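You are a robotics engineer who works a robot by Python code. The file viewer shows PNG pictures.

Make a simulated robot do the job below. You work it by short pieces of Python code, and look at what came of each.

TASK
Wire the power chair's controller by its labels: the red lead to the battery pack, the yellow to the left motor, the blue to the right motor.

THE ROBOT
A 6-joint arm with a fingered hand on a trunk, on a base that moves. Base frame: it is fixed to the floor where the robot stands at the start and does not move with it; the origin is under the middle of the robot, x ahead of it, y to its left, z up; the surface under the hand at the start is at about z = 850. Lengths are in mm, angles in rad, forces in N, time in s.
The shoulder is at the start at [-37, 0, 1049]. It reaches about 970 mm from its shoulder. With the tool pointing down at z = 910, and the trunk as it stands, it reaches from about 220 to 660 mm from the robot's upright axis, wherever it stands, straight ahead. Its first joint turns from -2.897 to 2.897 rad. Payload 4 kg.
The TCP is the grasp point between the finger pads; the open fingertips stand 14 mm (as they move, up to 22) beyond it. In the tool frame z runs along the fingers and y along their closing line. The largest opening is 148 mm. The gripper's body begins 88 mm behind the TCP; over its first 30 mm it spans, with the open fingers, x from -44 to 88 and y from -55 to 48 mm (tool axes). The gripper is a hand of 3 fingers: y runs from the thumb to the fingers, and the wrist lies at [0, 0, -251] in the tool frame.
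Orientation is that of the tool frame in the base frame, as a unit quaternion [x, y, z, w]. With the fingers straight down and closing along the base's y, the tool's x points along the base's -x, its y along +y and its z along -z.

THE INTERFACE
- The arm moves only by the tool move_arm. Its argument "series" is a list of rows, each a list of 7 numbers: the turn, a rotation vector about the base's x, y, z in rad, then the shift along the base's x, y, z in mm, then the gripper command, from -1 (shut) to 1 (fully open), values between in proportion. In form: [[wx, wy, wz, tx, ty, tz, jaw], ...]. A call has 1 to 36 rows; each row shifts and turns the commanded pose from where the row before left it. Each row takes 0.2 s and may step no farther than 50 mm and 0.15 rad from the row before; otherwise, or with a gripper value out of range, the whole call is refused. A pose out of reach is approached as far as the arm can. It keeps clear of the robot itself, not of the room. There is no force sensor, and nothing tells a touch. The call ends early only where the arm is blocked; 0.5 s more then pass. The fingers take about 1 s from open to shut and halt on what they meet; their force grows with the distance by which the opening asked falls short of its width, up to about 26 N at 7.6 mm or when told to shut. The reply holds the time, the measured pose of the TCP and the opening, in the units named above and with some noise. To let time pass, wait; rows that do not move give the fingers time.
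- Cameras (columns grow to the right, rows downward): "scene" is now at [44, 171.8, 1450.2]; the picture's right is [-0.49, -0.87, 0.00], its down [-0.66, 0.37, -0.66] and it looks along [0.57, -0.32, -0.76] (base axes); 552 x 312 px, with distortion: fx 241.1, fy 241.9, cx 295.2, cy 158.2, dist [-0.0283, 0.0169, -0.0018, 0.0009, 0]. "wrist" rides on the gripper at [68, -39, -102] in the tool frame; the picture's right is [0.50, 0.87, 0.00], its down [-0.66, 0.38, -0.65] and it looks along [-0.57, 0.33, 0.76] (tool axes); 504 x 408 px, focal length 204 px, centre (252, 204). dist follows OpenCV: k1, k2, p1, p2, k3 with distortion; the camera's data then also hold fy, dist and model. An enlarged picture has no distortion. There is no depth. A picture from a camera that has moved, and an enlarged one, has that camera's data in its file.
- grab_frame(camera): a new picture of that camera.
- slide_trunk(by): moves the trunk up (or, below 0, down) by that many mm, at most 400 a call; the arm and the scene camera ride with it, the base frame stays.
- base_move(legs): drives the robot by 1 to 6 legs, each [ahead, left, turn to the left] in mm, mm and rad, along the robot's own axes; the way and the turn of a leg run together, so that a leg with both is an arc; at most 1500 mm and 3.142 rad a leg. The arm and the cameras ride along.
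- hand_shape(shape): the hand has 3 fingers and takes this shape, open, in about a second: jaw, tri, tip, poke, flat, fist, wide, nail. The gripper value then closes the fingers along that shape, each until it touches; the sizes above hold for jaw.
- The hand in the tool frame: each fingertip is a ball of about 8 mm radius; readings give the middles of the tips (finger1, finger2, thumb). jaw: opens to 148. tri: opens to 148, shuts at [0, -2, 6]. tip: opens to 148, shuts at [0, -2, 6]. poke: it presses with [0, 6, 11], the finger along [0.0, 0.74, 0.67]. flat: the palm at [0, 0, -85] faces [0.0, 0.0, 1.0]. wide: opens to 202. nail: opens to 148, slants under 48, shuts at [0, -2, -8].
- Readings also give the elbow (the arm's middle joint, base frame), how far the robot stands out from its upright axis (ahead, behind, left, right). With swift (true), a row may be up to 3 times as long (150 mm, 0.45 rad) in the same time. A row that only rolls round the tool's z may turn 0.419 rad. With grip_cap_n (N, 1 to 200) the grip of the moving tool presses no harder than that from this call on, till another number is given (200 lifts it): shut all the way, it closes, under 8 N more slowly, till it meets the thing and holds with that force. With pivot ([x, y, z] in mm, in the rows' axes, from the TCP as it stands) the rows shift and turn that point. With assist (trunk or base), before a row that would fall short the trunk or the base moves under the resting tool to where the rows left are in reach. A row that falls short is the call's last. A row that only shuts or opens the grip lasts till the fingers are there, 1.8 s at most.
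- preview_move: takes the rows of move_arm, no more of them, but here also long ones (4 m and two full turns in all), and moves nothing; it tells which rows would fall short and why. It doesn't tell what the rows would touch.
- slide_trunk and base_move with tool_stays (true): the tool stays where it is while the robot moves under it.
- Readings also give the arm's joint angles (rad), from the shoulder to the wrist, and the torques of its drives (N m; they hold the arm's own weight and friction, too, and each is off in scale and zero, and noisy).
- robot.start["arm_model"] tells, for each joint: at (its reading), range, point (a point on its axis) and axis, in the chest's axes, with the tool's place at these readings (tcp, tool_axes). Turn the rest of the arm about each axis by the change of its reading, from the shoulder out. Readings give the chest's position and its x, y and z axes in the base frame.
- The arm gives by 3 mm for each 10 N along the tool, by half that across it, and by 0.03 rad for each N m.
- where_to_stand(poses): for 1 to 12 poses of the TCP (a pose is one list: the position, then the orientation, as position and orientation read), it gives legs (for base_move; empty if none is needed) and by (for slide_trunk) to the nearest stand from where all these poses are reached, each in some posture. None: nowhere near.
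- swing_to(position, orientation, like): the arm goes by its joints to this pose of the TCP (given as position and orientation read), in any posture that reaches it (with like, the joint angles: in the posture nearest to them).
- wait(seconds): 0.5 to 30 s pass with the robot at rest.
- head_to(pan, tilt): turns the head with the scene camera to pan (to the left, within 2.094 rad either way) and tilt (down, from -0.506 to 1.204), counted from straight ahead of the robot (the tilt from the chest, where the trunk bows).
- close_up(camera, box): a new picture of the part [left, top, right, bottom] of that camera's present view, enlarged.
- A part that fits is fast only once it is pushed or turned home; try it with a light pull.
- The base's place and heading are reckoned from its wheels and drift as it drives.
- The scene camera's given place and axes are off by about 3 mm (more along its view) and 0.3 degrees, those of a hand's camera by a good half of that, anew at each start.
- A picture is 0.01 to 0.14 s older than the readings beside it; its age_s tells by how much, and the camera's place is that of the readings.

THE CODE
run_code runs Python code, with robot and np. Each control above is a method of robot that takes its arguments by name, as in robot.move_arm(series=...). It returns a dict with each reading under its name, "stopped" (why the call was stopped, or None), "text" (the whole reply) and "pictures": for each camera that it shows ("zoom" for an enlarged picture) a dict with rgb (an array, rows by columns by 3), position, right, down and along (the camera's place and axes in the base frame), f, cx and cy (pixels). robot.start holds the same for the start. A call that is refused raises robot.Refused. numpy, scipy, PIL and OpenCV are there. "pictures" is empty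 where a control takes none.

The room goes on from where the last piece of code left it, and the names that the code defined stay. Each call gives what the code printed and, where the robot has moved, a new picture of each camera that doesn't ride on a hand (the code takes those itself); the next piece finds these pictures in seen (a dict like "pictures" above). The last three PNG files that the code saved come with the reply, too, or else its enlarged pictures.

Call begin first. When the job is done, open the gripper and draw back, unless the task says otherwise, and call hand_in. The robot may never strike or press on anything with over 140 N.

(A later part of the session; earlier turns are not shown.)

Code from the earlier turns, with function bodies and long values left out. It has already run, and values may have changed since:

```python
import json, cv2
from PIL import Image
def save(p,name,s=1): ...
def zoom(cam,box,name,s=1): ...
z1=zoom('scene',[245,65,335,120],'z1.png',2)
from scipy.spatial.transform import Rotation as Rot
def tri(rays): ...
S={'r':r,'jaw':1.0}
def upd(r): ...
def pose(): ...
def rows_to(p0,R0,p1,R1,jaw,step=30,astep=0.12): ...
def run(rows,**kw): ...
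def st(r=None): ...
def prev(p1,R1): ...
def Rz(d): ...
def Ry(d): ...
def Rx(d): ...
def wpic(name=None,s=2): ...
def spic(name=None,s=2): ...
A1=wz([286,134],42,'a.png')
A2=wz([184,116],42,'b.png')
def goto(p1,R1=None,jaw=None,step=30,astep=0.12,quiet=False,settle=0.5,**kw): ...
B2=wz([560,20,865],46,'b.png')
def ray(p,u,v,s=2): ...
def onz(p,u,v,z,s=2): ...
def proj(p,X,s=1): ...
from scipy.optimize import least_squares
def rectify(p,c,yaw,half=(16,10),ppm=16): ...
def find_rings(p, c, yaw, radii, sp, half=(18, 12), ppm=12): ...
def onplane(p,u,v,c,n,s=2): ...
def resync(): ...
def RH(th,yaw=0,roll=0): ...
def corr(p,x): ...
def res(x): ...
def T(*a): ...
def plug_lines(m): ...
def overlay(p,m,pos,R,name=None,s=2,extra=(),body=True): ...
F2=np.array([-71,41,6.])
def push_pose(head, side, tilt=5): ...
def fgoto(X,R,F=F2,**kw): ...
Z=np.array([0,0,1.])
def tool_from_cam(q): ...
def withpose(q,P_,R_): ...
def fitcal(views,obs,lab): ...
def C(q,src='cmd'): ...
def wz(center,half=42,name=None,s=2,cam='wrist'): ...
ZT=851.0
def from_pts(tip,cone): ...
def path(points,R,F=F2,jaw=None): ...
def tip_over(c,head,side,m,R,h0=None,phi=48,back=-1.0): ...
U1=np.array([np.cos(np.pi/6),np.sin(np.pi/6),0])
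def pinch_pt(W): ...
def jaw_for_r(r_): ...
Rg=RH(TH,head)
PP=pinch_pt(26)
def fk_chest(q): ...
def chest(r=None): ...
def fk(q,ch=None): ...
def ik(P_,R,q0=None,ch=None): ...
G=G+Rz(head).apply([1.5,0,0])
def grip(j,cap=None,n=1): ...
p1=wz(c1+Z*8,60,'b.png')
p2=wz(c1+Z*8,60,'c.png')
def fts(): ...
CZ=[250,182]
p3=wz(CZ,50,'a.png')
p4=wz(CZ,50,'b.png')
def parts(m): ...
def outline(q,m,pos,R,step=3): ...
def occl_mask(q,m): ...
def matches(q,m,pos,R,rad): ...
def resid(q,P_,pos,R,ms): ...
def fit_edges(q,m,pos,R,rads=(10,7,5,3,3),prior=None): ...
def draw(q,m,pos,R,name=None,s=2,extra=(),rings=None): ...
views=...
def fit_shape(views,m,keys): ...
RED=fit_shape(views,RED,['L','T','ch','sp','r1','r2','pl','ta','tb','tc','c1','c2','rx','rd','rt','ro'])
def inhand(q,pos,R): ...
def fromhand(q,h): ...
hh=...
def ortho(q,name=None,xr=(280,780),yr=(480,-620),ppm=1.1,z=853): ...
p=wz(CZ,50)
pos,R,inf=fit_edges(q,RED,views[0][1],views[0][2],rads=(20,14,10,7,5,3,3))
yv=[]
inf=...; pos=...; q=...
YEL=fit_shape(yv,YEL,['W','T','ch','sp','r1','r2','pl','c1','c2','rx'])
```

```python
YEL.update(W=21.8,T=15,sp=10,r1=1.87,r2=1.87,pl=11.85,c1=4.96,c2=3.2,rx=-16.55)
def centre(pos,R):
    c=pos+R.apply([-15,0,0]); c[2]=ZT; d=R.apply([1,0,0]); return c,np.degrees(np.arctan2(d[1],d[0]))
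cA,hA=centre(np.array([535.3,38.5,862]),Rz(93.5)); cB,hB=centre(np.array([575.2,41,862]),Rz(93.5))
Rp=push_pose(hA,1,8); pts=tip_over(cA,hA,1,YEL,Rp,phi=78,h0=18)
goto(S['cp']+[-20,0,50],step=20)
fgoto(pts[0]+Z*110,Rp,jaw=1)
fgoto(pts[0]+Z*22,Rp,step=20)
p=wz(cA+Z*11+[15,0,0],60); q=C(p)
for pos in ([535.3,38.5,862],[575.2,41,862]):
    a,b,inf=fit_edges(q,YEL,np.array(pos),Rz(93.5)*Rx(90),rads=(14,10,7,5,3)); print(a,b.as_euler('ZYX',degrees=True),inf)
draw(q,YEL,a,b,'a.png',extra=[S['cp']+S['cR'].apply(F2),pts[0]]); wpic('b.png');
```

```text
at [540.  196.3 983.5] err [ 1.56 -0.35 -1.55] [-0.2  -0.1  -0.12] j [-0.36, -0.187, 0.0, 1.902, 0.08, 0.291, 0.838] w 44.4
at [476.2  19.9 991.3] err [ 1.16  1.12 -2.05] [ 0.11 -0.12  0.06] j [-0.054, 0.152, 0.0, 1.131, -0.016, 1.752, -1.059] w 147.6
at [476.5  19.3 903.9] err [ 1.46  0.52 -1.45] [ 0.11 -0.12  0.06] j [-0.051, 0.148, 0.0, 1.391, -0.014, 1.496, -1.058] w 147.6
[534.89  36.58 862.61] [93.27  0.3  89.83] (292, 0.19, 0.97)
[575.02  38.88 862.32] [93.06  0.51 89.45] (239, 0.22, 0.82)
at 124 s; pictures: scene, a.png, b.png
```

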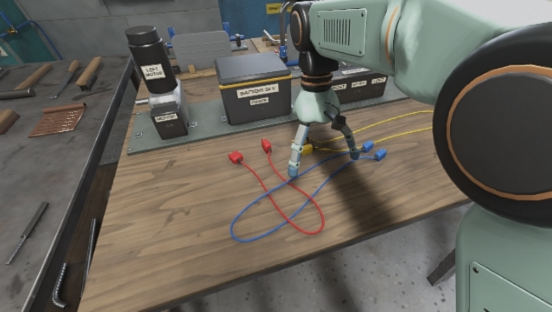

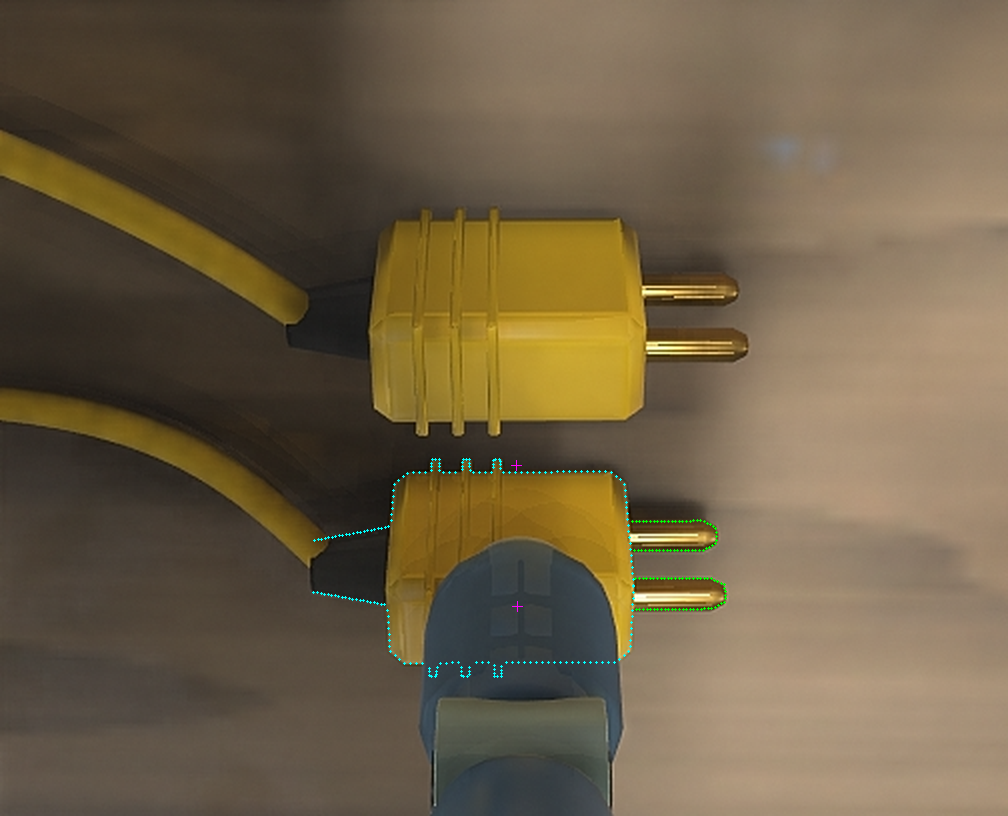

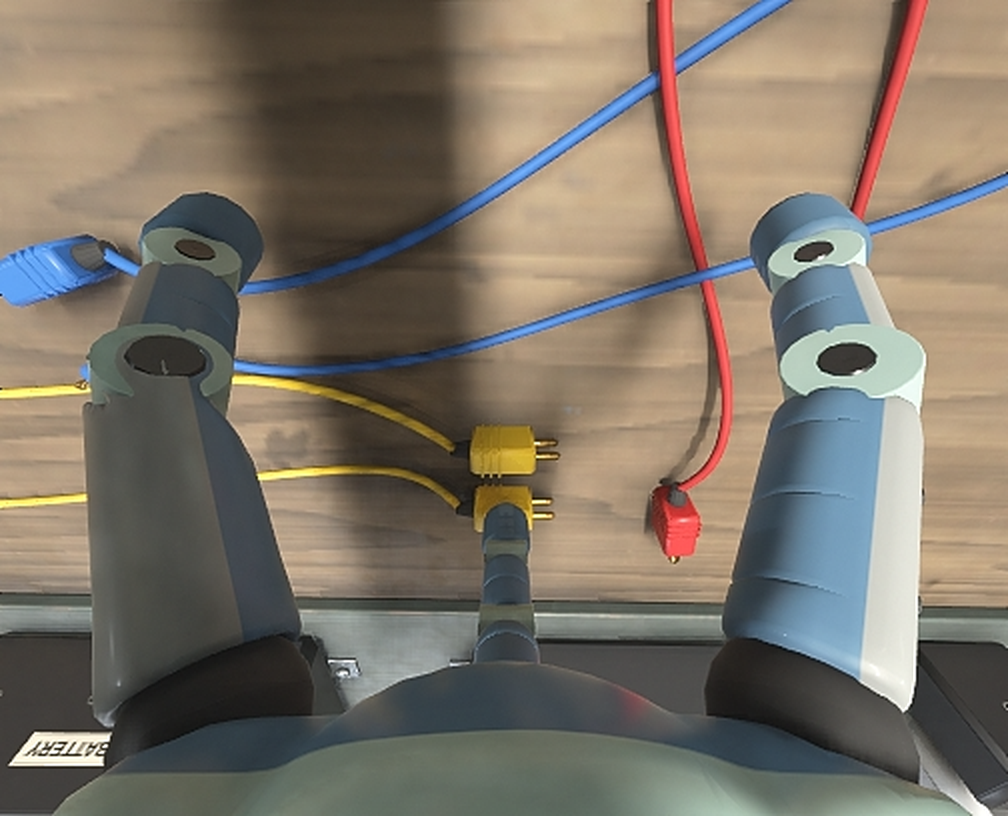

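```python
cA,hA=centre(np.array([534.9,36.8,862]),Rz(93.3)); cB,hB=centre(np.array([575.0,39,862]),Rz(93.2))
pts=tip_over(cA,hA,1,YEL,Rp,phi=78,h0=18)
fgoto(pts[0],Rp,step=5)
path(pts[1:9],Rp); wz(cA+Z*11,60,'a.png')
path(pts[9:],Rp); wz(cA+Z*11,60,'b.png')
goto(S['cp']+Z*20,step=5); p=wz(cA+Z*11,60,'c.png')
```

```text
at [475.1  18.1 882.1] err [ 0.52  1.09 -1.25] [ 0.11 -0.12  0.06] j [-0.045, 0.154, 0.0, 1.445, -0.014, 1.435, -1.061] w 147.6
at [433.8  15.8 914.2] err [ 1.03  1.2  -1.45] [0.02 0.02 0.07] j [-0.045, 0.026, 0.0, 1.539, -0.014, 1.47, -1.063] w 147.6
at 132 s; pictures: scene, a.png, b.png, c.png
```

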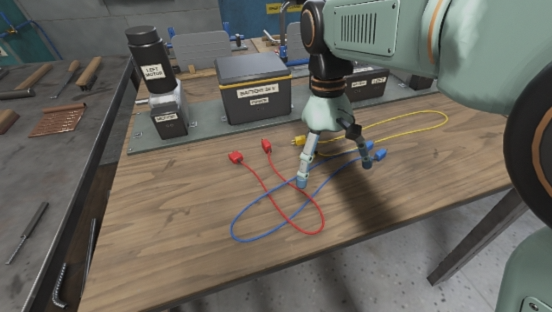

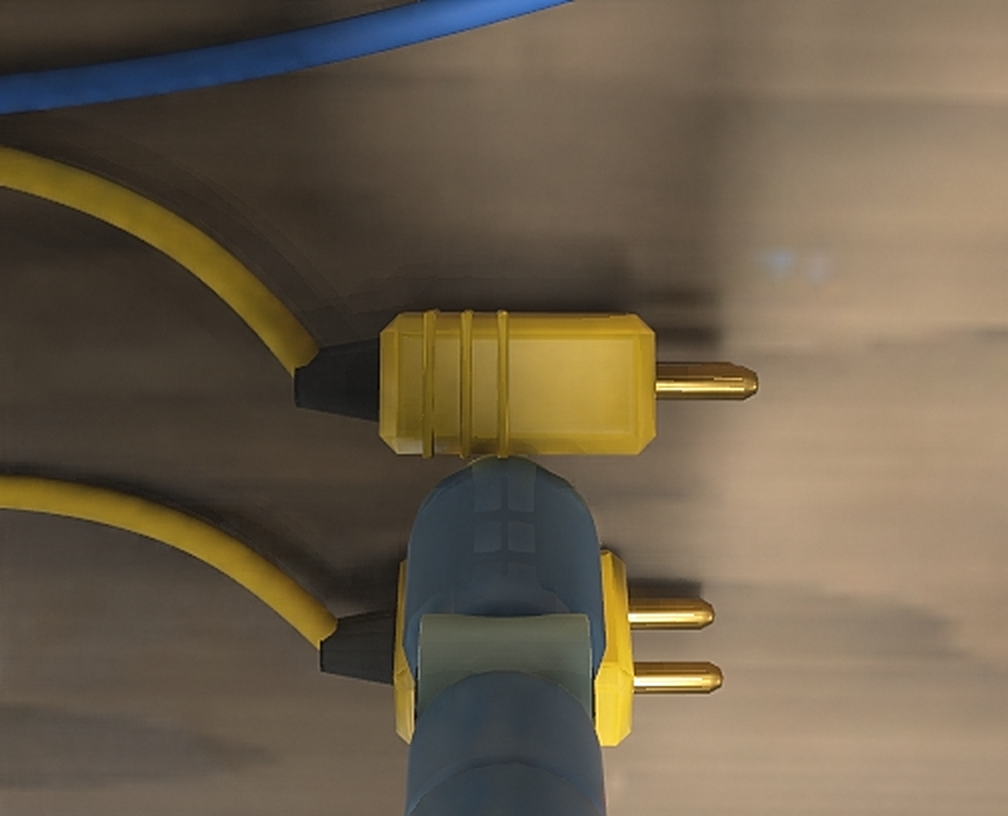

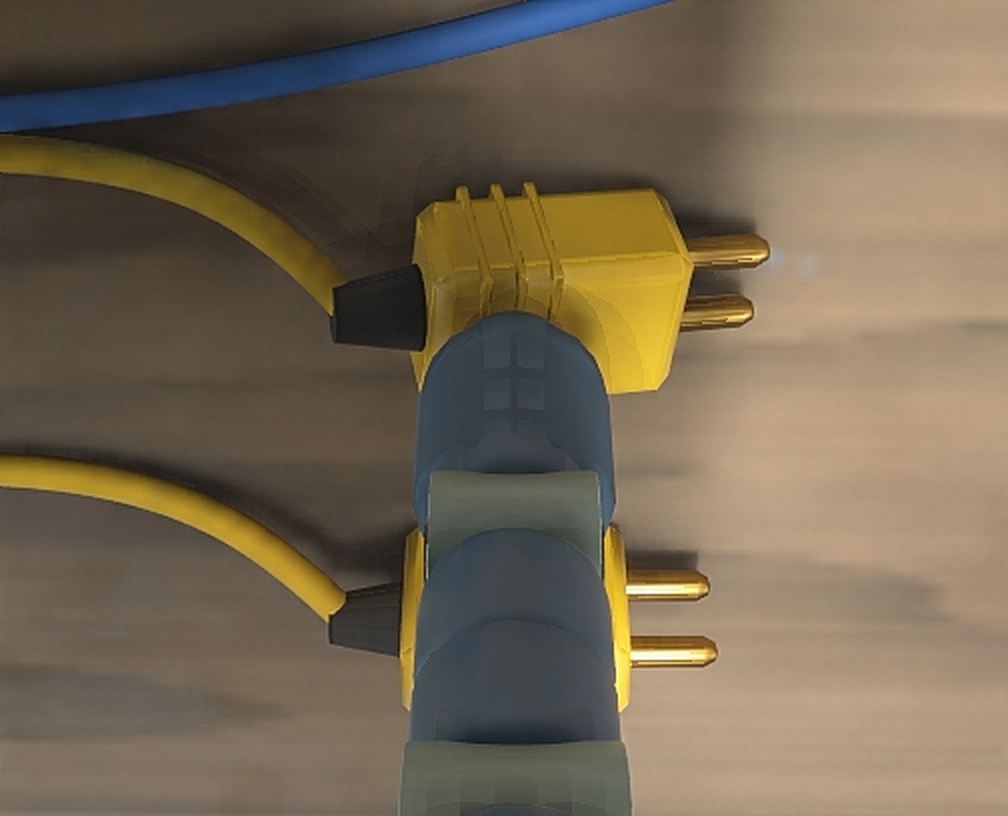

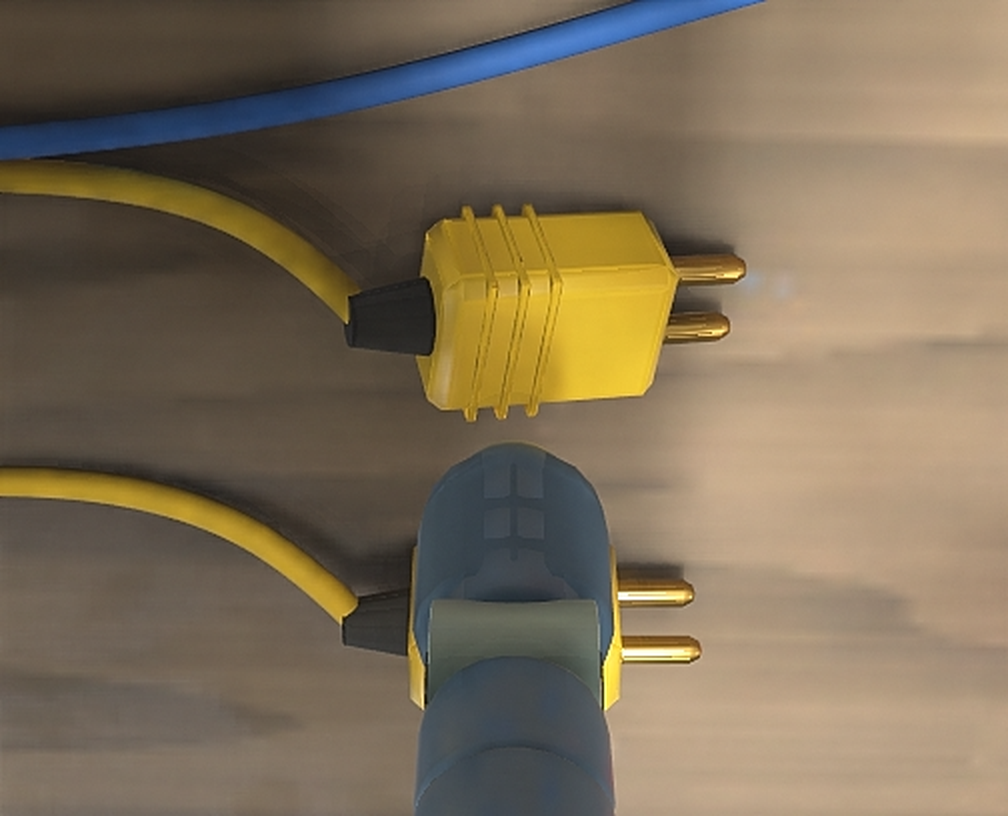

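```python
def search_fit(q,m,pos,R,dp=4,da=8,n=10,seed=0):
    rng=np.random.default_rng(seed); best=None
    for i in range(n):
        p2=pos+(rng.normal(size=3)*dp if i else 0); R2=Rot.from_rotvec(rng.normal(size=3)*np.radians(da)*(i>0))*R
        try: a,b,inf=fit_edges(q,m,p2,R2,rads=(20,14,10,7,5,3))
        except Exception as ex: continue
        sc=inf[0]*inf[2]/(0.4+inf[1])
        if best is None or sc>best[0]: best=(sc,a,b,inf)
        if inf[2]>0.96 and inf[0]>200 and inf[1]<0.25: break
    a,b,inf=fit_edges(q,m,best[1],best[2],rads=(3,2.5)); print('fit',a,b.as_euler('ZYX',degrees=True),inf); return a,b
q=C(p); t=(onz(q,746,268,ZT+4)+onz(q,729,325,ZT+4))/2; R=Rz(95)*Ry(18)
YA=search_fit(q,YEL,t-R.apply([12,0,0]),R); draw(q,YEL,*YA,'a.png')
Rp=push_pose(hB,1,3); pts=tip_over(cB,hB,-1,YEL,Rp,phi=78,h0=18)
fgoto(pts[0]+Z*35,Rp,step=10)
fgoto(pts[0],Rp,step=5)
path(pts[1:9],Rp); wz(cB+Z*11,60,'b.png')
path(pts[9:],Rp)
goto(S['cp']+Z*30+[10,0,0],step=5); p=wz(cB+Z*11+[15,0,0],60,'c.png')
```

```text
fit [516.7   38.52 858.79] [84.83 14.45 -0.39] (266, 0.18, 0.98)
at [475.1  17.5 910.1] err [-0.39  0.1  -1.18] [ 0.03 -0.13  0.09] j [-0.045, 0.084, 0.0, 1.464, -0.012, 1.4, -1.058] w 147.6
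at [474.9  16.8 875.7] err [-0.59 -0.6  -0.58] [ 0.03 -0.13  0.09] j [-0.044, 0.098, 0.0, 1.545, -0.012, 1.306, -1.058] w 147.6
at [528.2  20.2 918.6] err [0.89 0.46 0.02] [ 0.03 -0.13  0.09] j [-0.045, 0.234, 0.0, 1.213, -0.012, 1.499, -1.058] w 147.6
at 144 s; pictures: scene, a.png, b.png, c.png
```

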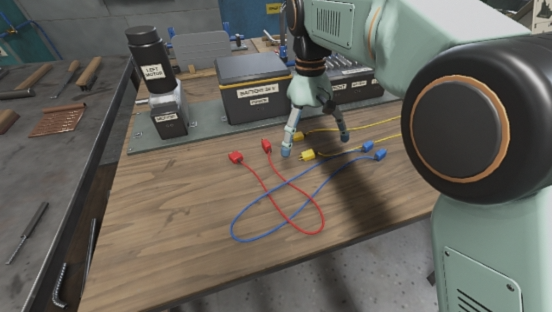

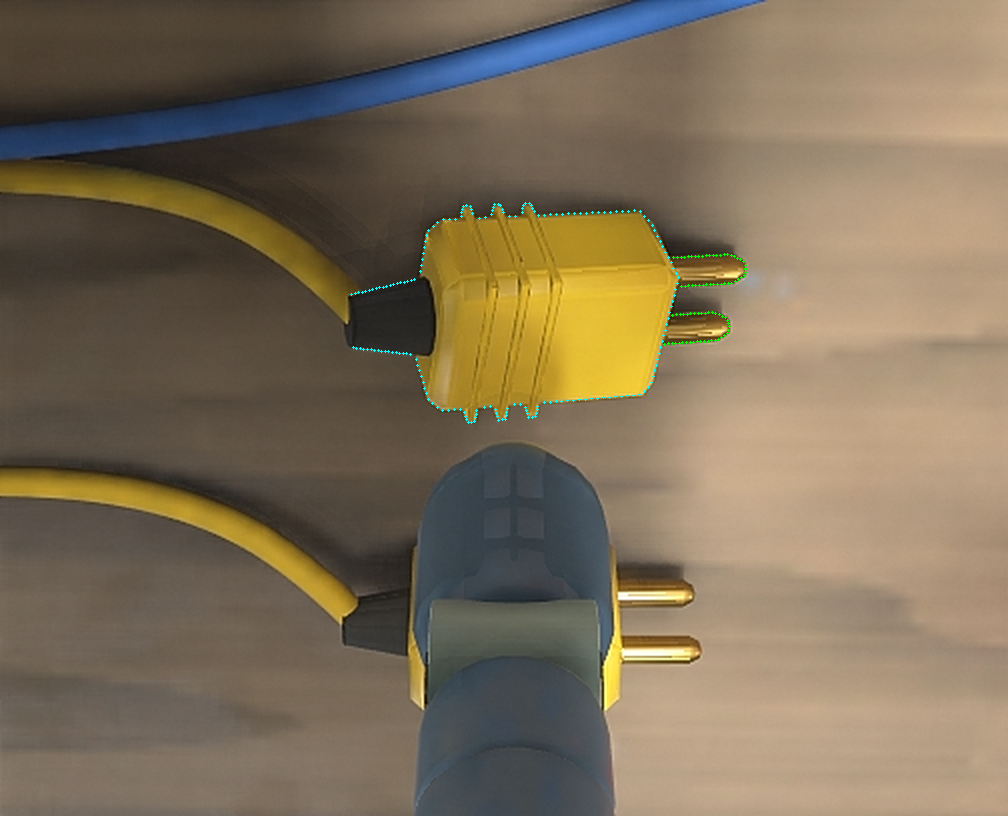

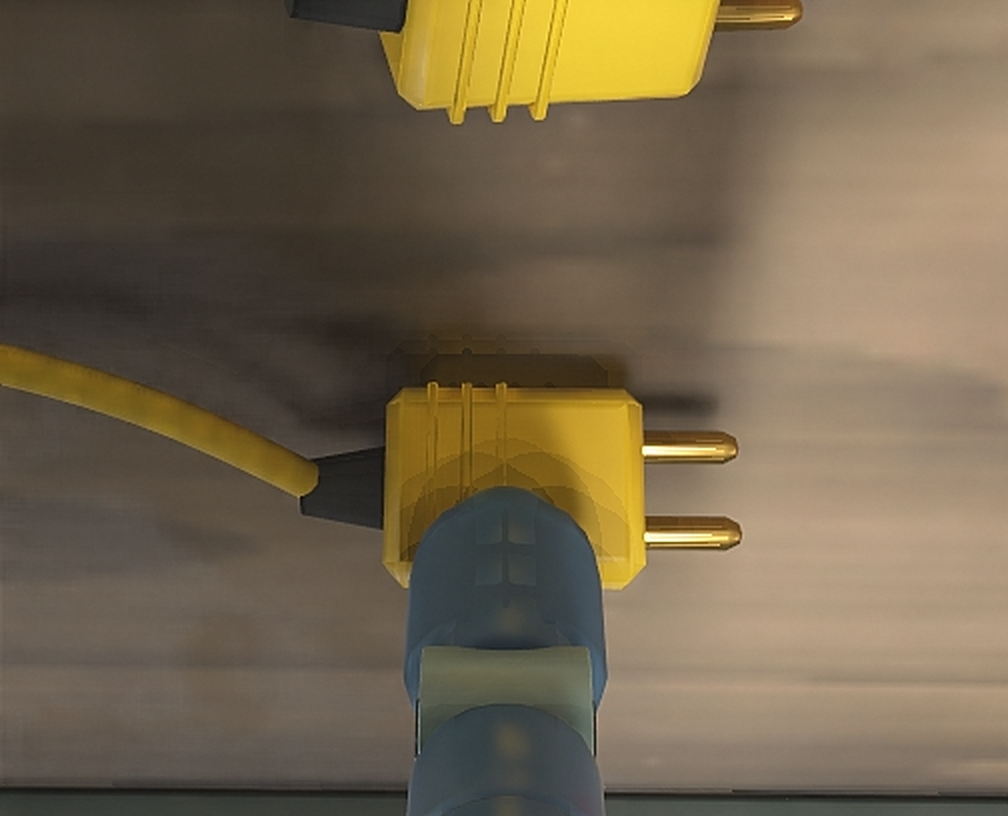

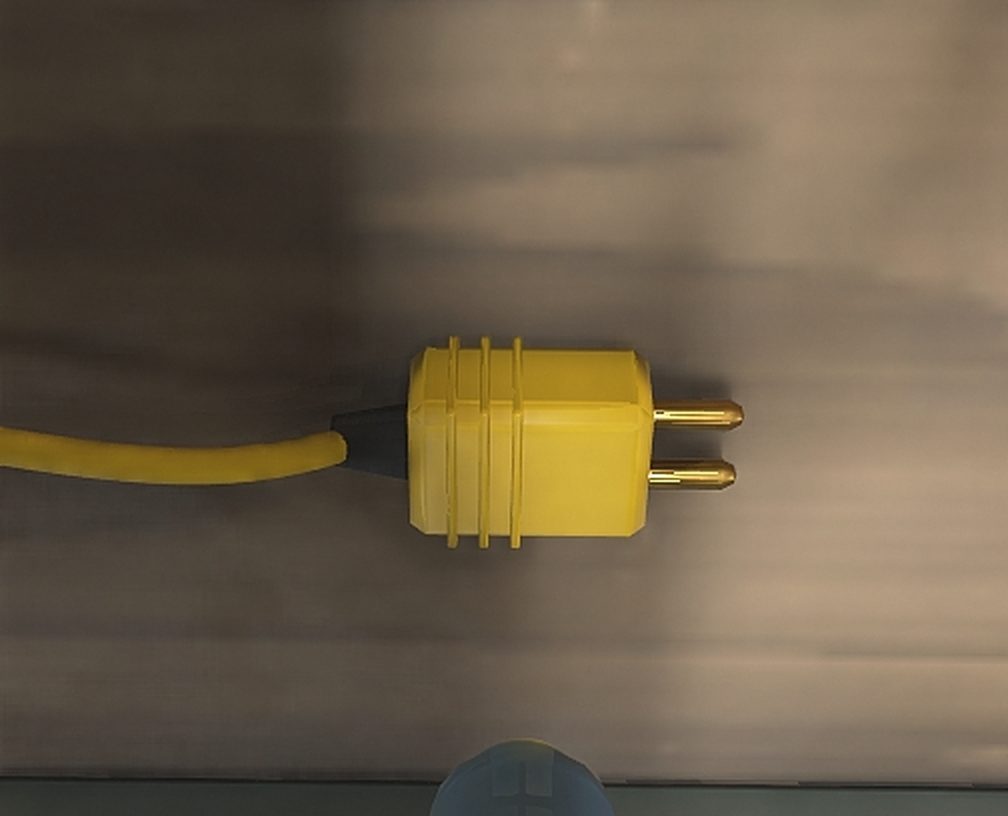

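```python
q=C(p); t=(onz(q,743,414,ZT+7.5)+onz(q,735,475,ZT+7.5))/2; R=Rz(93)
YB=search_fit(q,YEL,t-R.apply([12,0,0]),R)
def rgrip(W): return (W/2+4.8)/0.866
def pinch_pt(W): return -U1*rgrip(W)/2+np.array([0,0,5.5])
def plan_pick(P_,m,rel=58,back=-20.5,up=1.0):
    pos,R=P_; yaw,pitch,roll=R.as_euler('ZYX',degrees=True)
    Rg=RH(rel-pitch,yaw); G=pos+R.apply([back,0,up]); G[2]=max(G[2],ZT+11.5)
    return G,Rg,pinch_pt(m['W']),jaw_for_r(rgrip(m['W'])+8.5)
G,Rg,PP,jo=plan_pick(YA,YEL,rel=56); print(G,jo)
goto(S['cp']+Z*50,jaw=jo)
fgoto(G+Z*70,Rg,PP)
fgoto(G+Z*10,Rg,PP,step=8)
p=wz(CZ,55); q=C(p); YA=search_fit(q,YEL,*YA); draw(q,YEL,*YA,'a.png'); wpic('b.png');
```

```text
fit [598.91  40.56 858.44] [91.64  0.49 -0.6 ] (276, 0.18, 0.98)
[514.93  19.   864.88] -0.4965045877286063
at [528.4  20.5 966.3] err [ 1.09  0.76 -2.28] [-0.03  0.11  0.09] j [-0.047, 0.244, 0.0, 1.052, -0.012, 1.651, -1.059] w 71.8
at [515.4  22.7 945. ] err [ 0.19  0.58 -0.01] [-0.02 -0.02 -0.04] j [0.319, 0.19, 0.0, 1.4, 0.78, 1.536, -0.871] w 37.5
at [515.7  21.8 885.3] err [ 0.49 -0.32  0.29] [ 0.01 -0.17 -0.1 ] j [0.309, 0.229, 0.0, 1.518, 0.791, 1.419, -0.974] w 37.5
fit [516.73  38.09 859.25] [85.17 14.08  0.35] (334, 0.17, 0.98)
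at 150 s; pictures: scene, a.png, b.png
```

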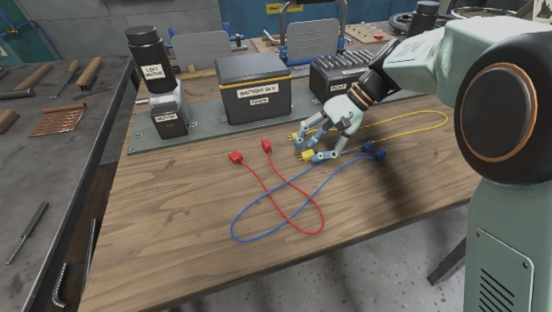

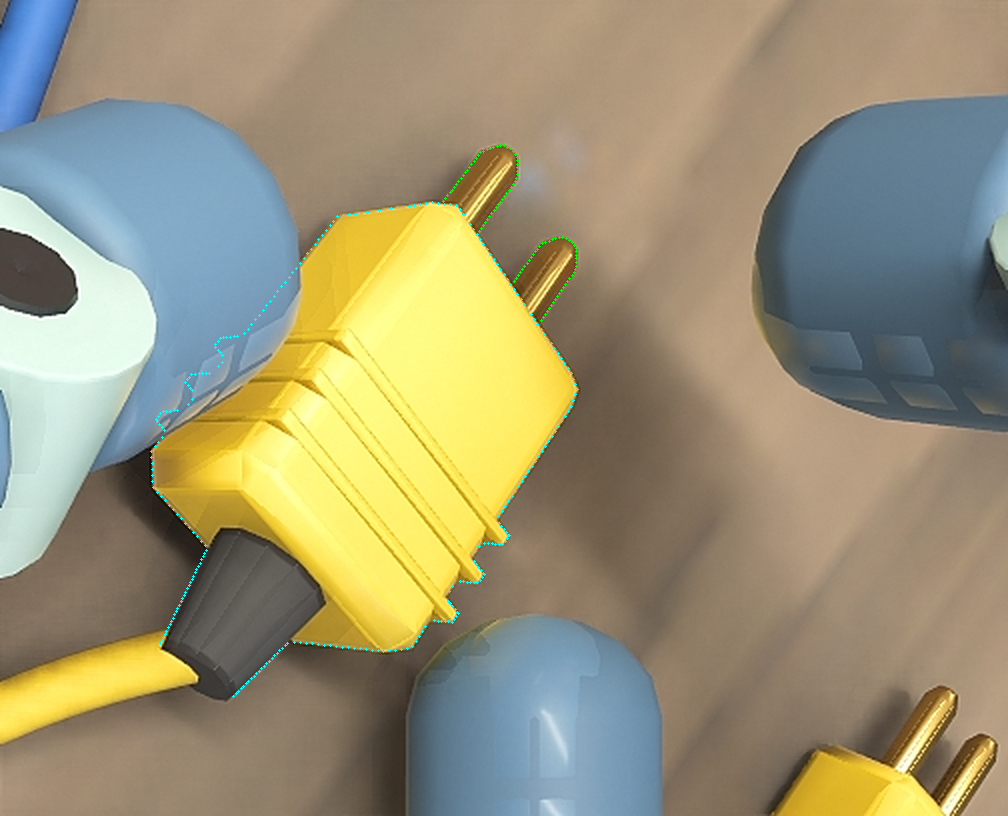

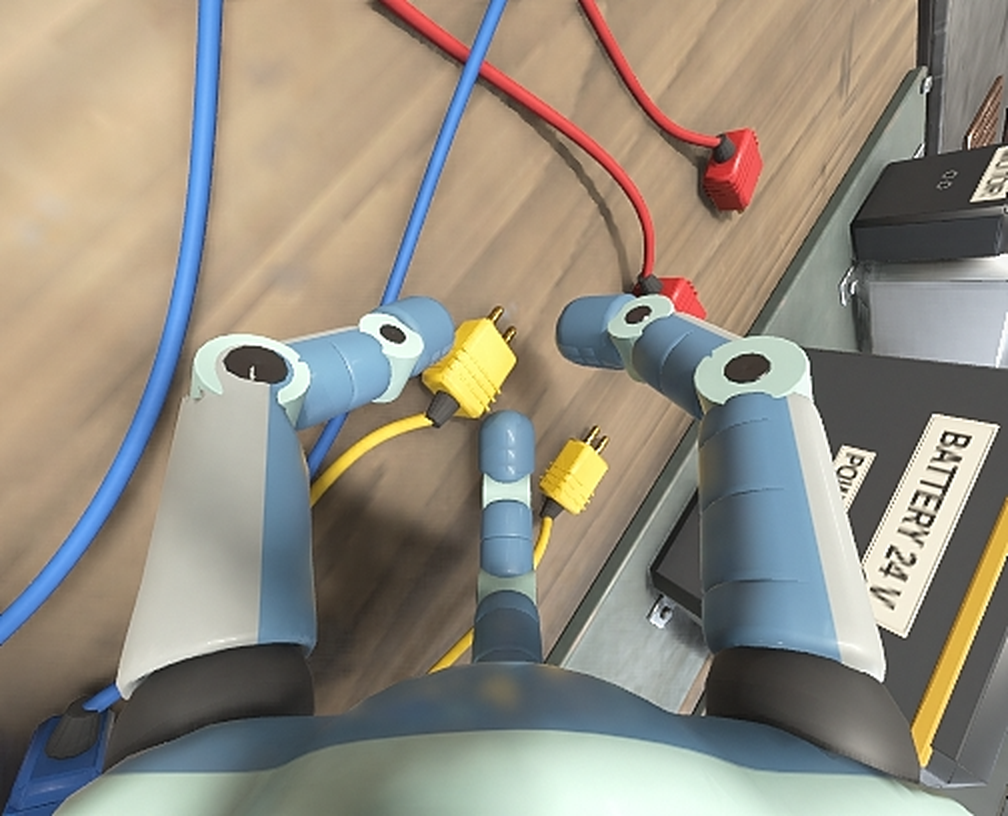

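```python
G,Rg,PP,jo=plan_pick(YA,YEL,rel=56)
fgoto(G,Rg,PP,step=3)
def close_on(m):
    grip(jaw_for_r(rgrip(m['W'])+1.5),8); grip(jaw_for_r(rgrip(m['W'])-1.5),15)
def track(m,name=None,src='cmd',half=50,n=6):
    p=wz(CZ,half); q=C(p,src); pos,R=fromhand(q,S['hh']); pos,R=search_fit(q,m,pos,R,dp=2,da=5,n=n); S['hh']=inhand(q,pos,R); S['q']=q
    ft=np.array(S['r']['fingertips']); pp=q['tool'][0]+q['tool'][1].apply((ft[1]+ft[2])/2)
    print('  pinch in plug',R.inv().apply(pp-pos),'r',np.hypot(ft[:,0],ft[:,1]))
    if name: draw(q,m,pos,R,name)
    return pos,R
close_on(YEL)
q=C(wz(CZ,50)); S['hh']=inhand(q,*YA)
track(YEL,'a.png')
goto(S['cp']+Z*45,step=5)
track(YEL,'b.png');
```

```text
at [515.3  23.5 875.1] err [-0.04  1.92 -0.26] [ 0.17 -0.28  0.21] j [0.311, 0.241, 0.0, 1.531, 0.799, 1.408, -1.002] w 37.5
w 23.7 r [ 9.72 18.1  19.3 ] z [2.3 5.1 4.7] [515.3, 23.5, 875.1]
w 20.9 r [ 5.83 18.64 17.5 ] z [0.6 5.  6.6] [515.3, 23.5, 875.1]
fit [516.9   38.62 859.86] [86.65 17.18 -2.26] (245, 0.17, 0.95)
  pinch in plug [-20.07  -0.41  -0.13] r [ 5.83 18.64 17.5 ]
at [516.1  22.9 920.1] err [ 0.76  1.32 -0.26] [ 0.17 -0.28  0.21] j [0.318, 0.209, 0.0, 1.449, 0.789, 1.494, -0.927] w 21.0
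fit [516.94  38.09 904.19] [85.21 17.06 -0.26] (265, 0.23, 0.97)
  pinch in plug [-20.15  -0.66  -0.34] r [ 2.7  19.36 17.5 ]
at 158 s; pictures: scene, a.png, b.png
```

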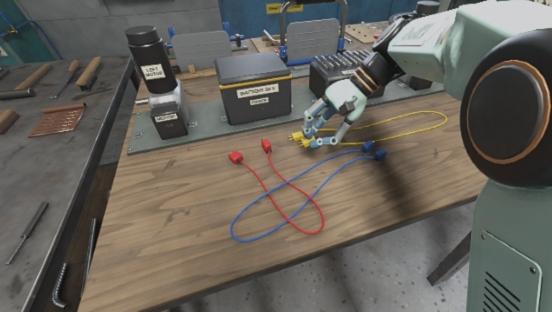

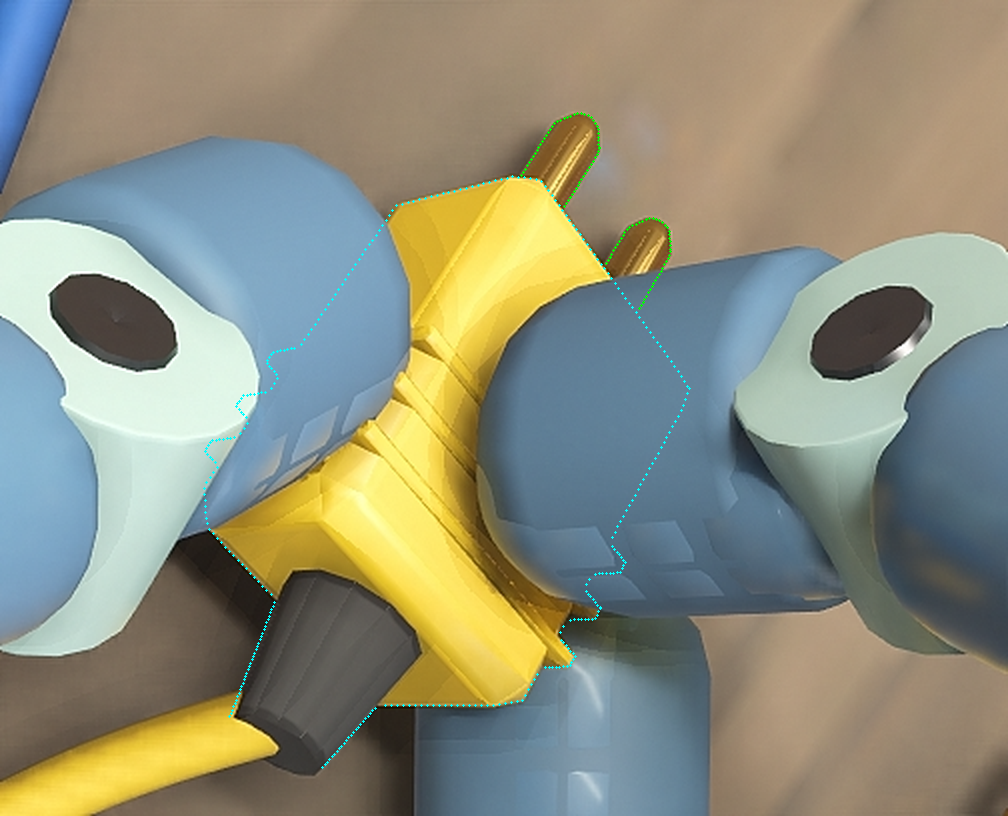

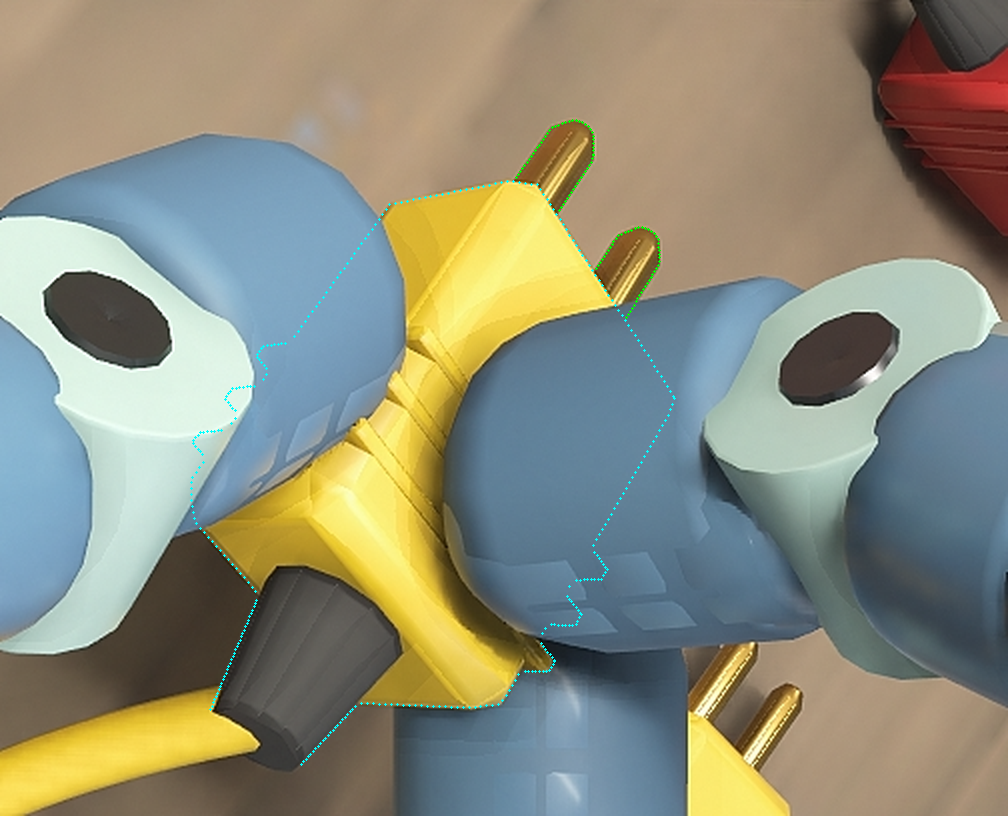

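```python
fgoto([500,160,915],RH(42,85),PP,step=15)
spic('a.png')
fgoto([500,300,910],RH(42,70),PP,step=15)
track(YEL,'b.png');
```

```text
at [500.9 164.2 925.3] err [0.63 1.16 0.15] [-0.1  -0.14 -0.06] j [0.007, 0.098, 0.0, 1.588, 0.78, 1.25, -0.716] w 20.5
at [501.7 303.8 919.7] err [ 0.65  0.93 -0.45] [ 0.22 -0.01  0.12] j [-0.361, 0.066, 0.0, 1.67, 0.682, 0.794, -0.239] w 20.8
fit [506.92 318.42 903.61] [69.97 16.87  1.42] (251, 0.21, 0.97)
  pinch in plug [-20.07  -0.82   0.39] r [ 3.18 19.39 17.5 ]
at 164 s; pictures: scene, a.png, b.png
```

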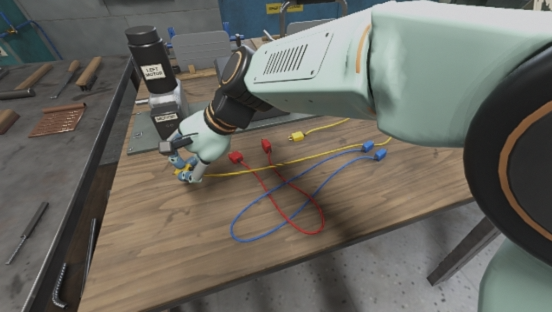

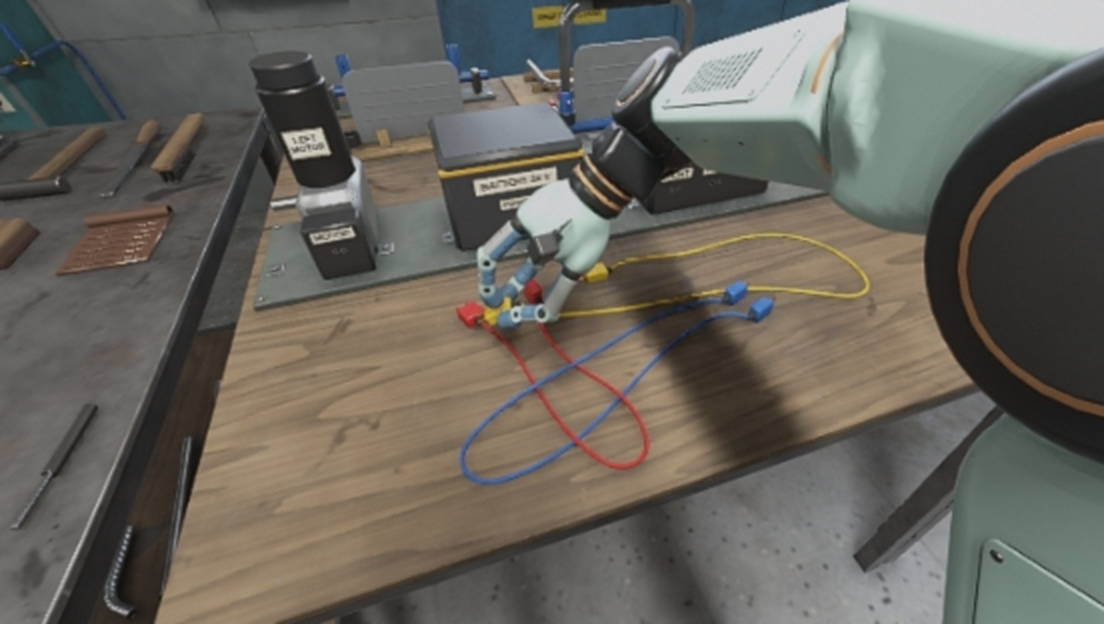

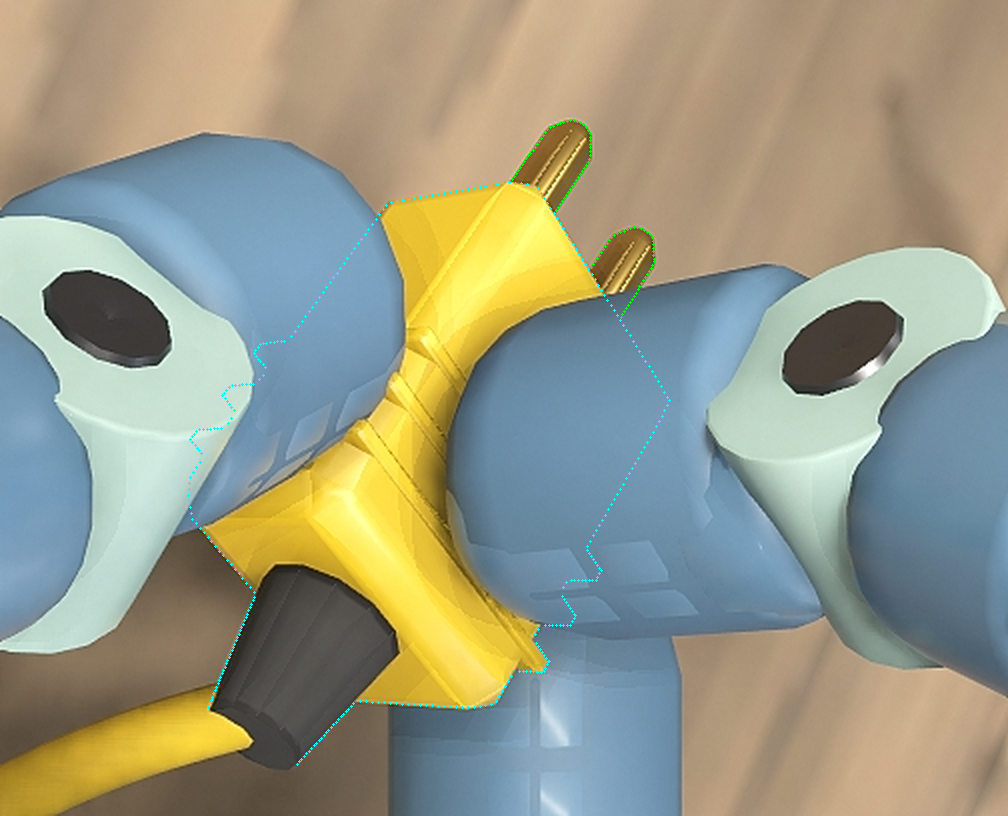

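```python
goto(S['cp']+[0,0,-44],step=5)
grip(jo)
YA=track(YEL,'a.png')
goto(S['cp']+Z*80,step=8)
G,Rg,PP,jo=plan_pick(YB,YEL,rel=50); print(G)
fgoto(G+Z*110,Rg,PP)
p=wz(YB[0],55); q=C(p); YB=search_fit(q,YEL,*YB); draw(q,YEL,*YB,'b.png'); wpic('c.png');
```

```text
at [502.1 304.8 875.9] err [ 1.05  1.93 -0.25] [ 0.22 -0.01  0.12] j [-0.354, 0.106, 0.0, 1.745, 0.768, 0.714, -0.36] w 20.8
w 38.6 r [26.78 27.68 26.7 ] z [5.7 5.8 5.7] [502.1, 304.8, 875.9]
fit [506.46 318.29 858.95] [71.01 15.17  0.39] (432, 0.2, 0.98)
  pinch in plug [-22.73  -0.43  -2.17] r [26.78 27.68 26.7 ]
at [502.9 304.1 955.6] err [ 1.85  1.23 -0.55] [ 0.22 -0.01  0.12] j [-0.368, 0.045, 0.0, 1.595, 0.625, 0.867, -0.154] w 38.6
[599.49  20.07 862.5 ]
at [599.5  22.9 984.4] err [0.06 1.12 1.43] [ 0.04 -0.04 -0.1 ] j [0.307, 0.581, 0.0, 0.693, 0.925, 1.857, -0.689] w 38.6
numpy/_core/fromnumeric.py:3860: RuntimeWarning: Mean of empty slice.
  return _methods._mean(a, axis=axis, dtype=dtype,
numpy/_core/_methods.py:144: RuntimeWarning: invalid value encountered in scalar divide
  ret = ret.dtype.type(ret / rcount)
fit [598.52  39.73 834.75] [88.6  19.77  9.39] (14, 0.17, 0.93)
at 174 s; pictures: scene, a.png, b.png, c.png
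```

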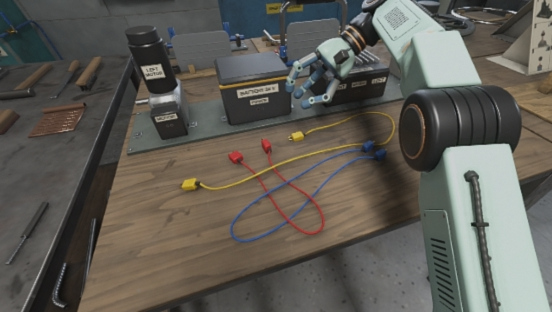

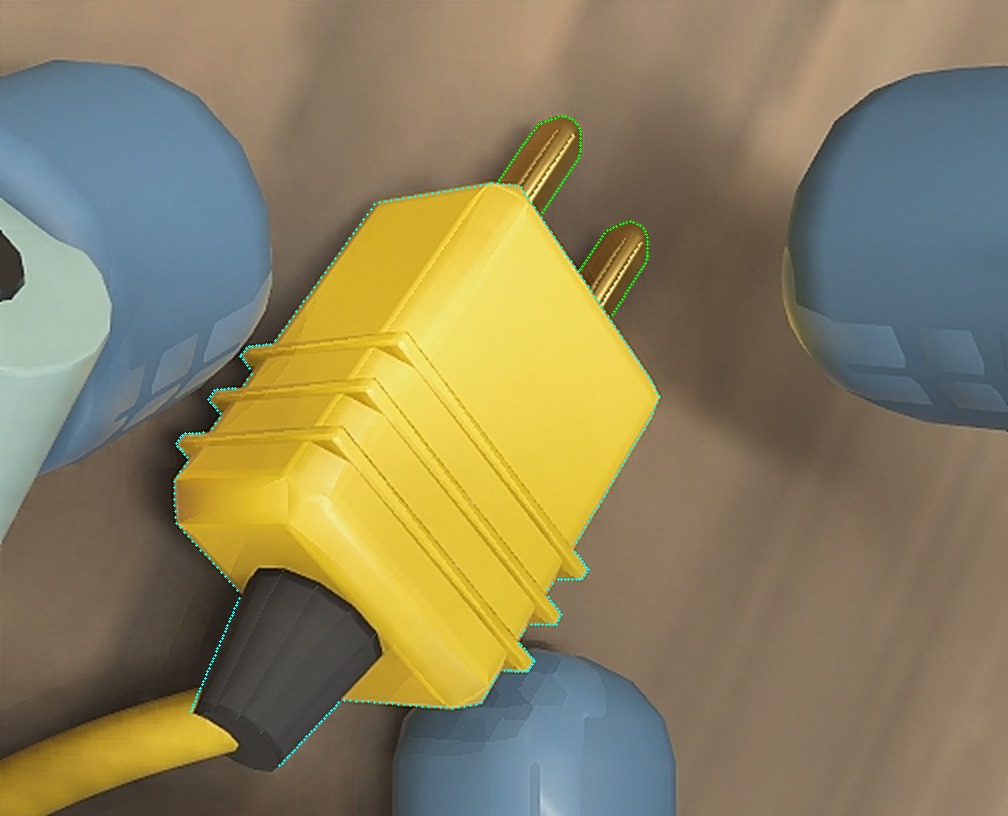

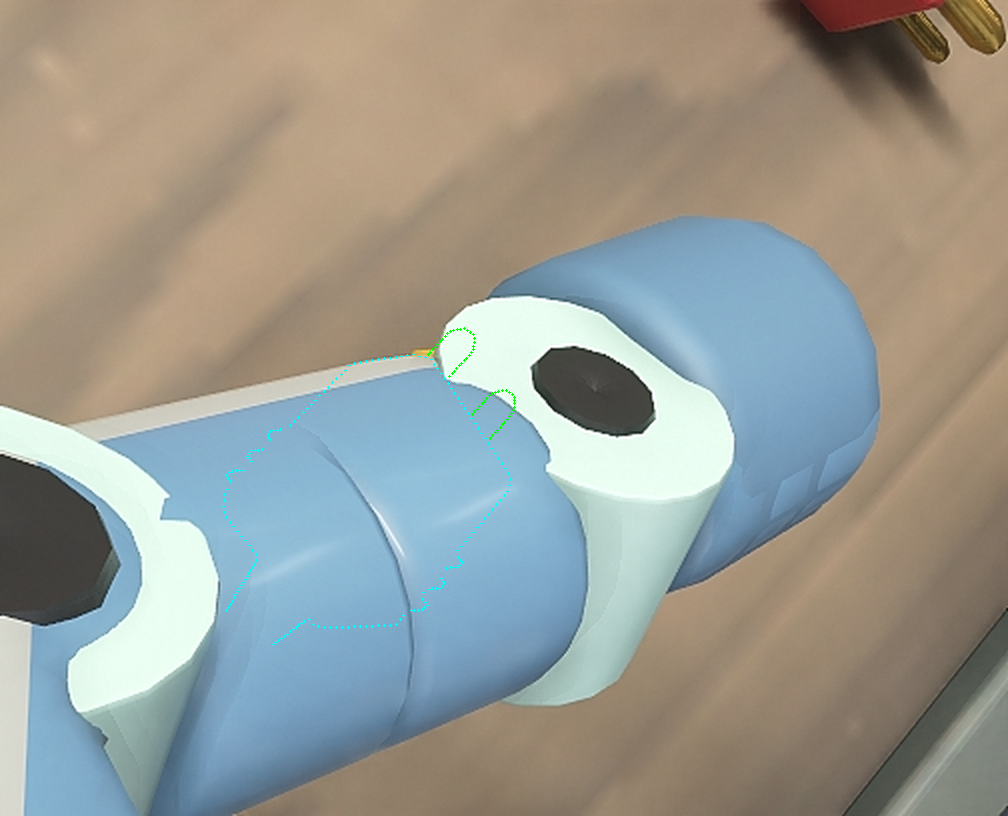

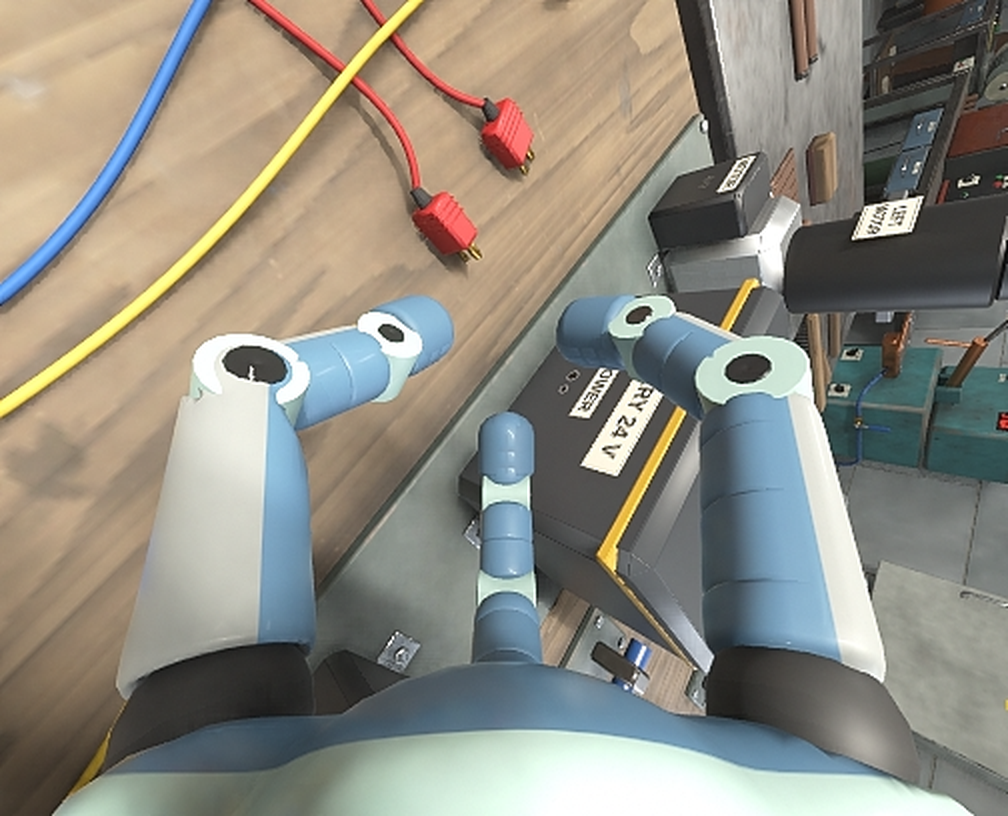

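```python
def EP(p_,e_): return np.array(p_,float),Rot.from_euler('ZYX',e_,degrees=True)
YB=EP([598.91,40.56,858.44],[91.64,0.49,-0.6])
fgoto(G+Z*14,Rg,PP,step=12)
p=wz(CZ,55); q=C(p); YB=search_fit(q,YEL,*YB); draw(q,YEL,*YB,'a.png');
```

```text
at [600.1  23.1 886.5] err [ 0.66  1.32 -0.47] [-0.01 -0.06 -0.05] j [0.295, 0.565, 0.0, 1.0, 0.88, 1.665, -0.915] w 38.6
fit [598.13  39.95 859.87] [94.26  0.48  0.02] (318, 0.16, 0.98)
at 177 s; pictures: scene, a.png
```

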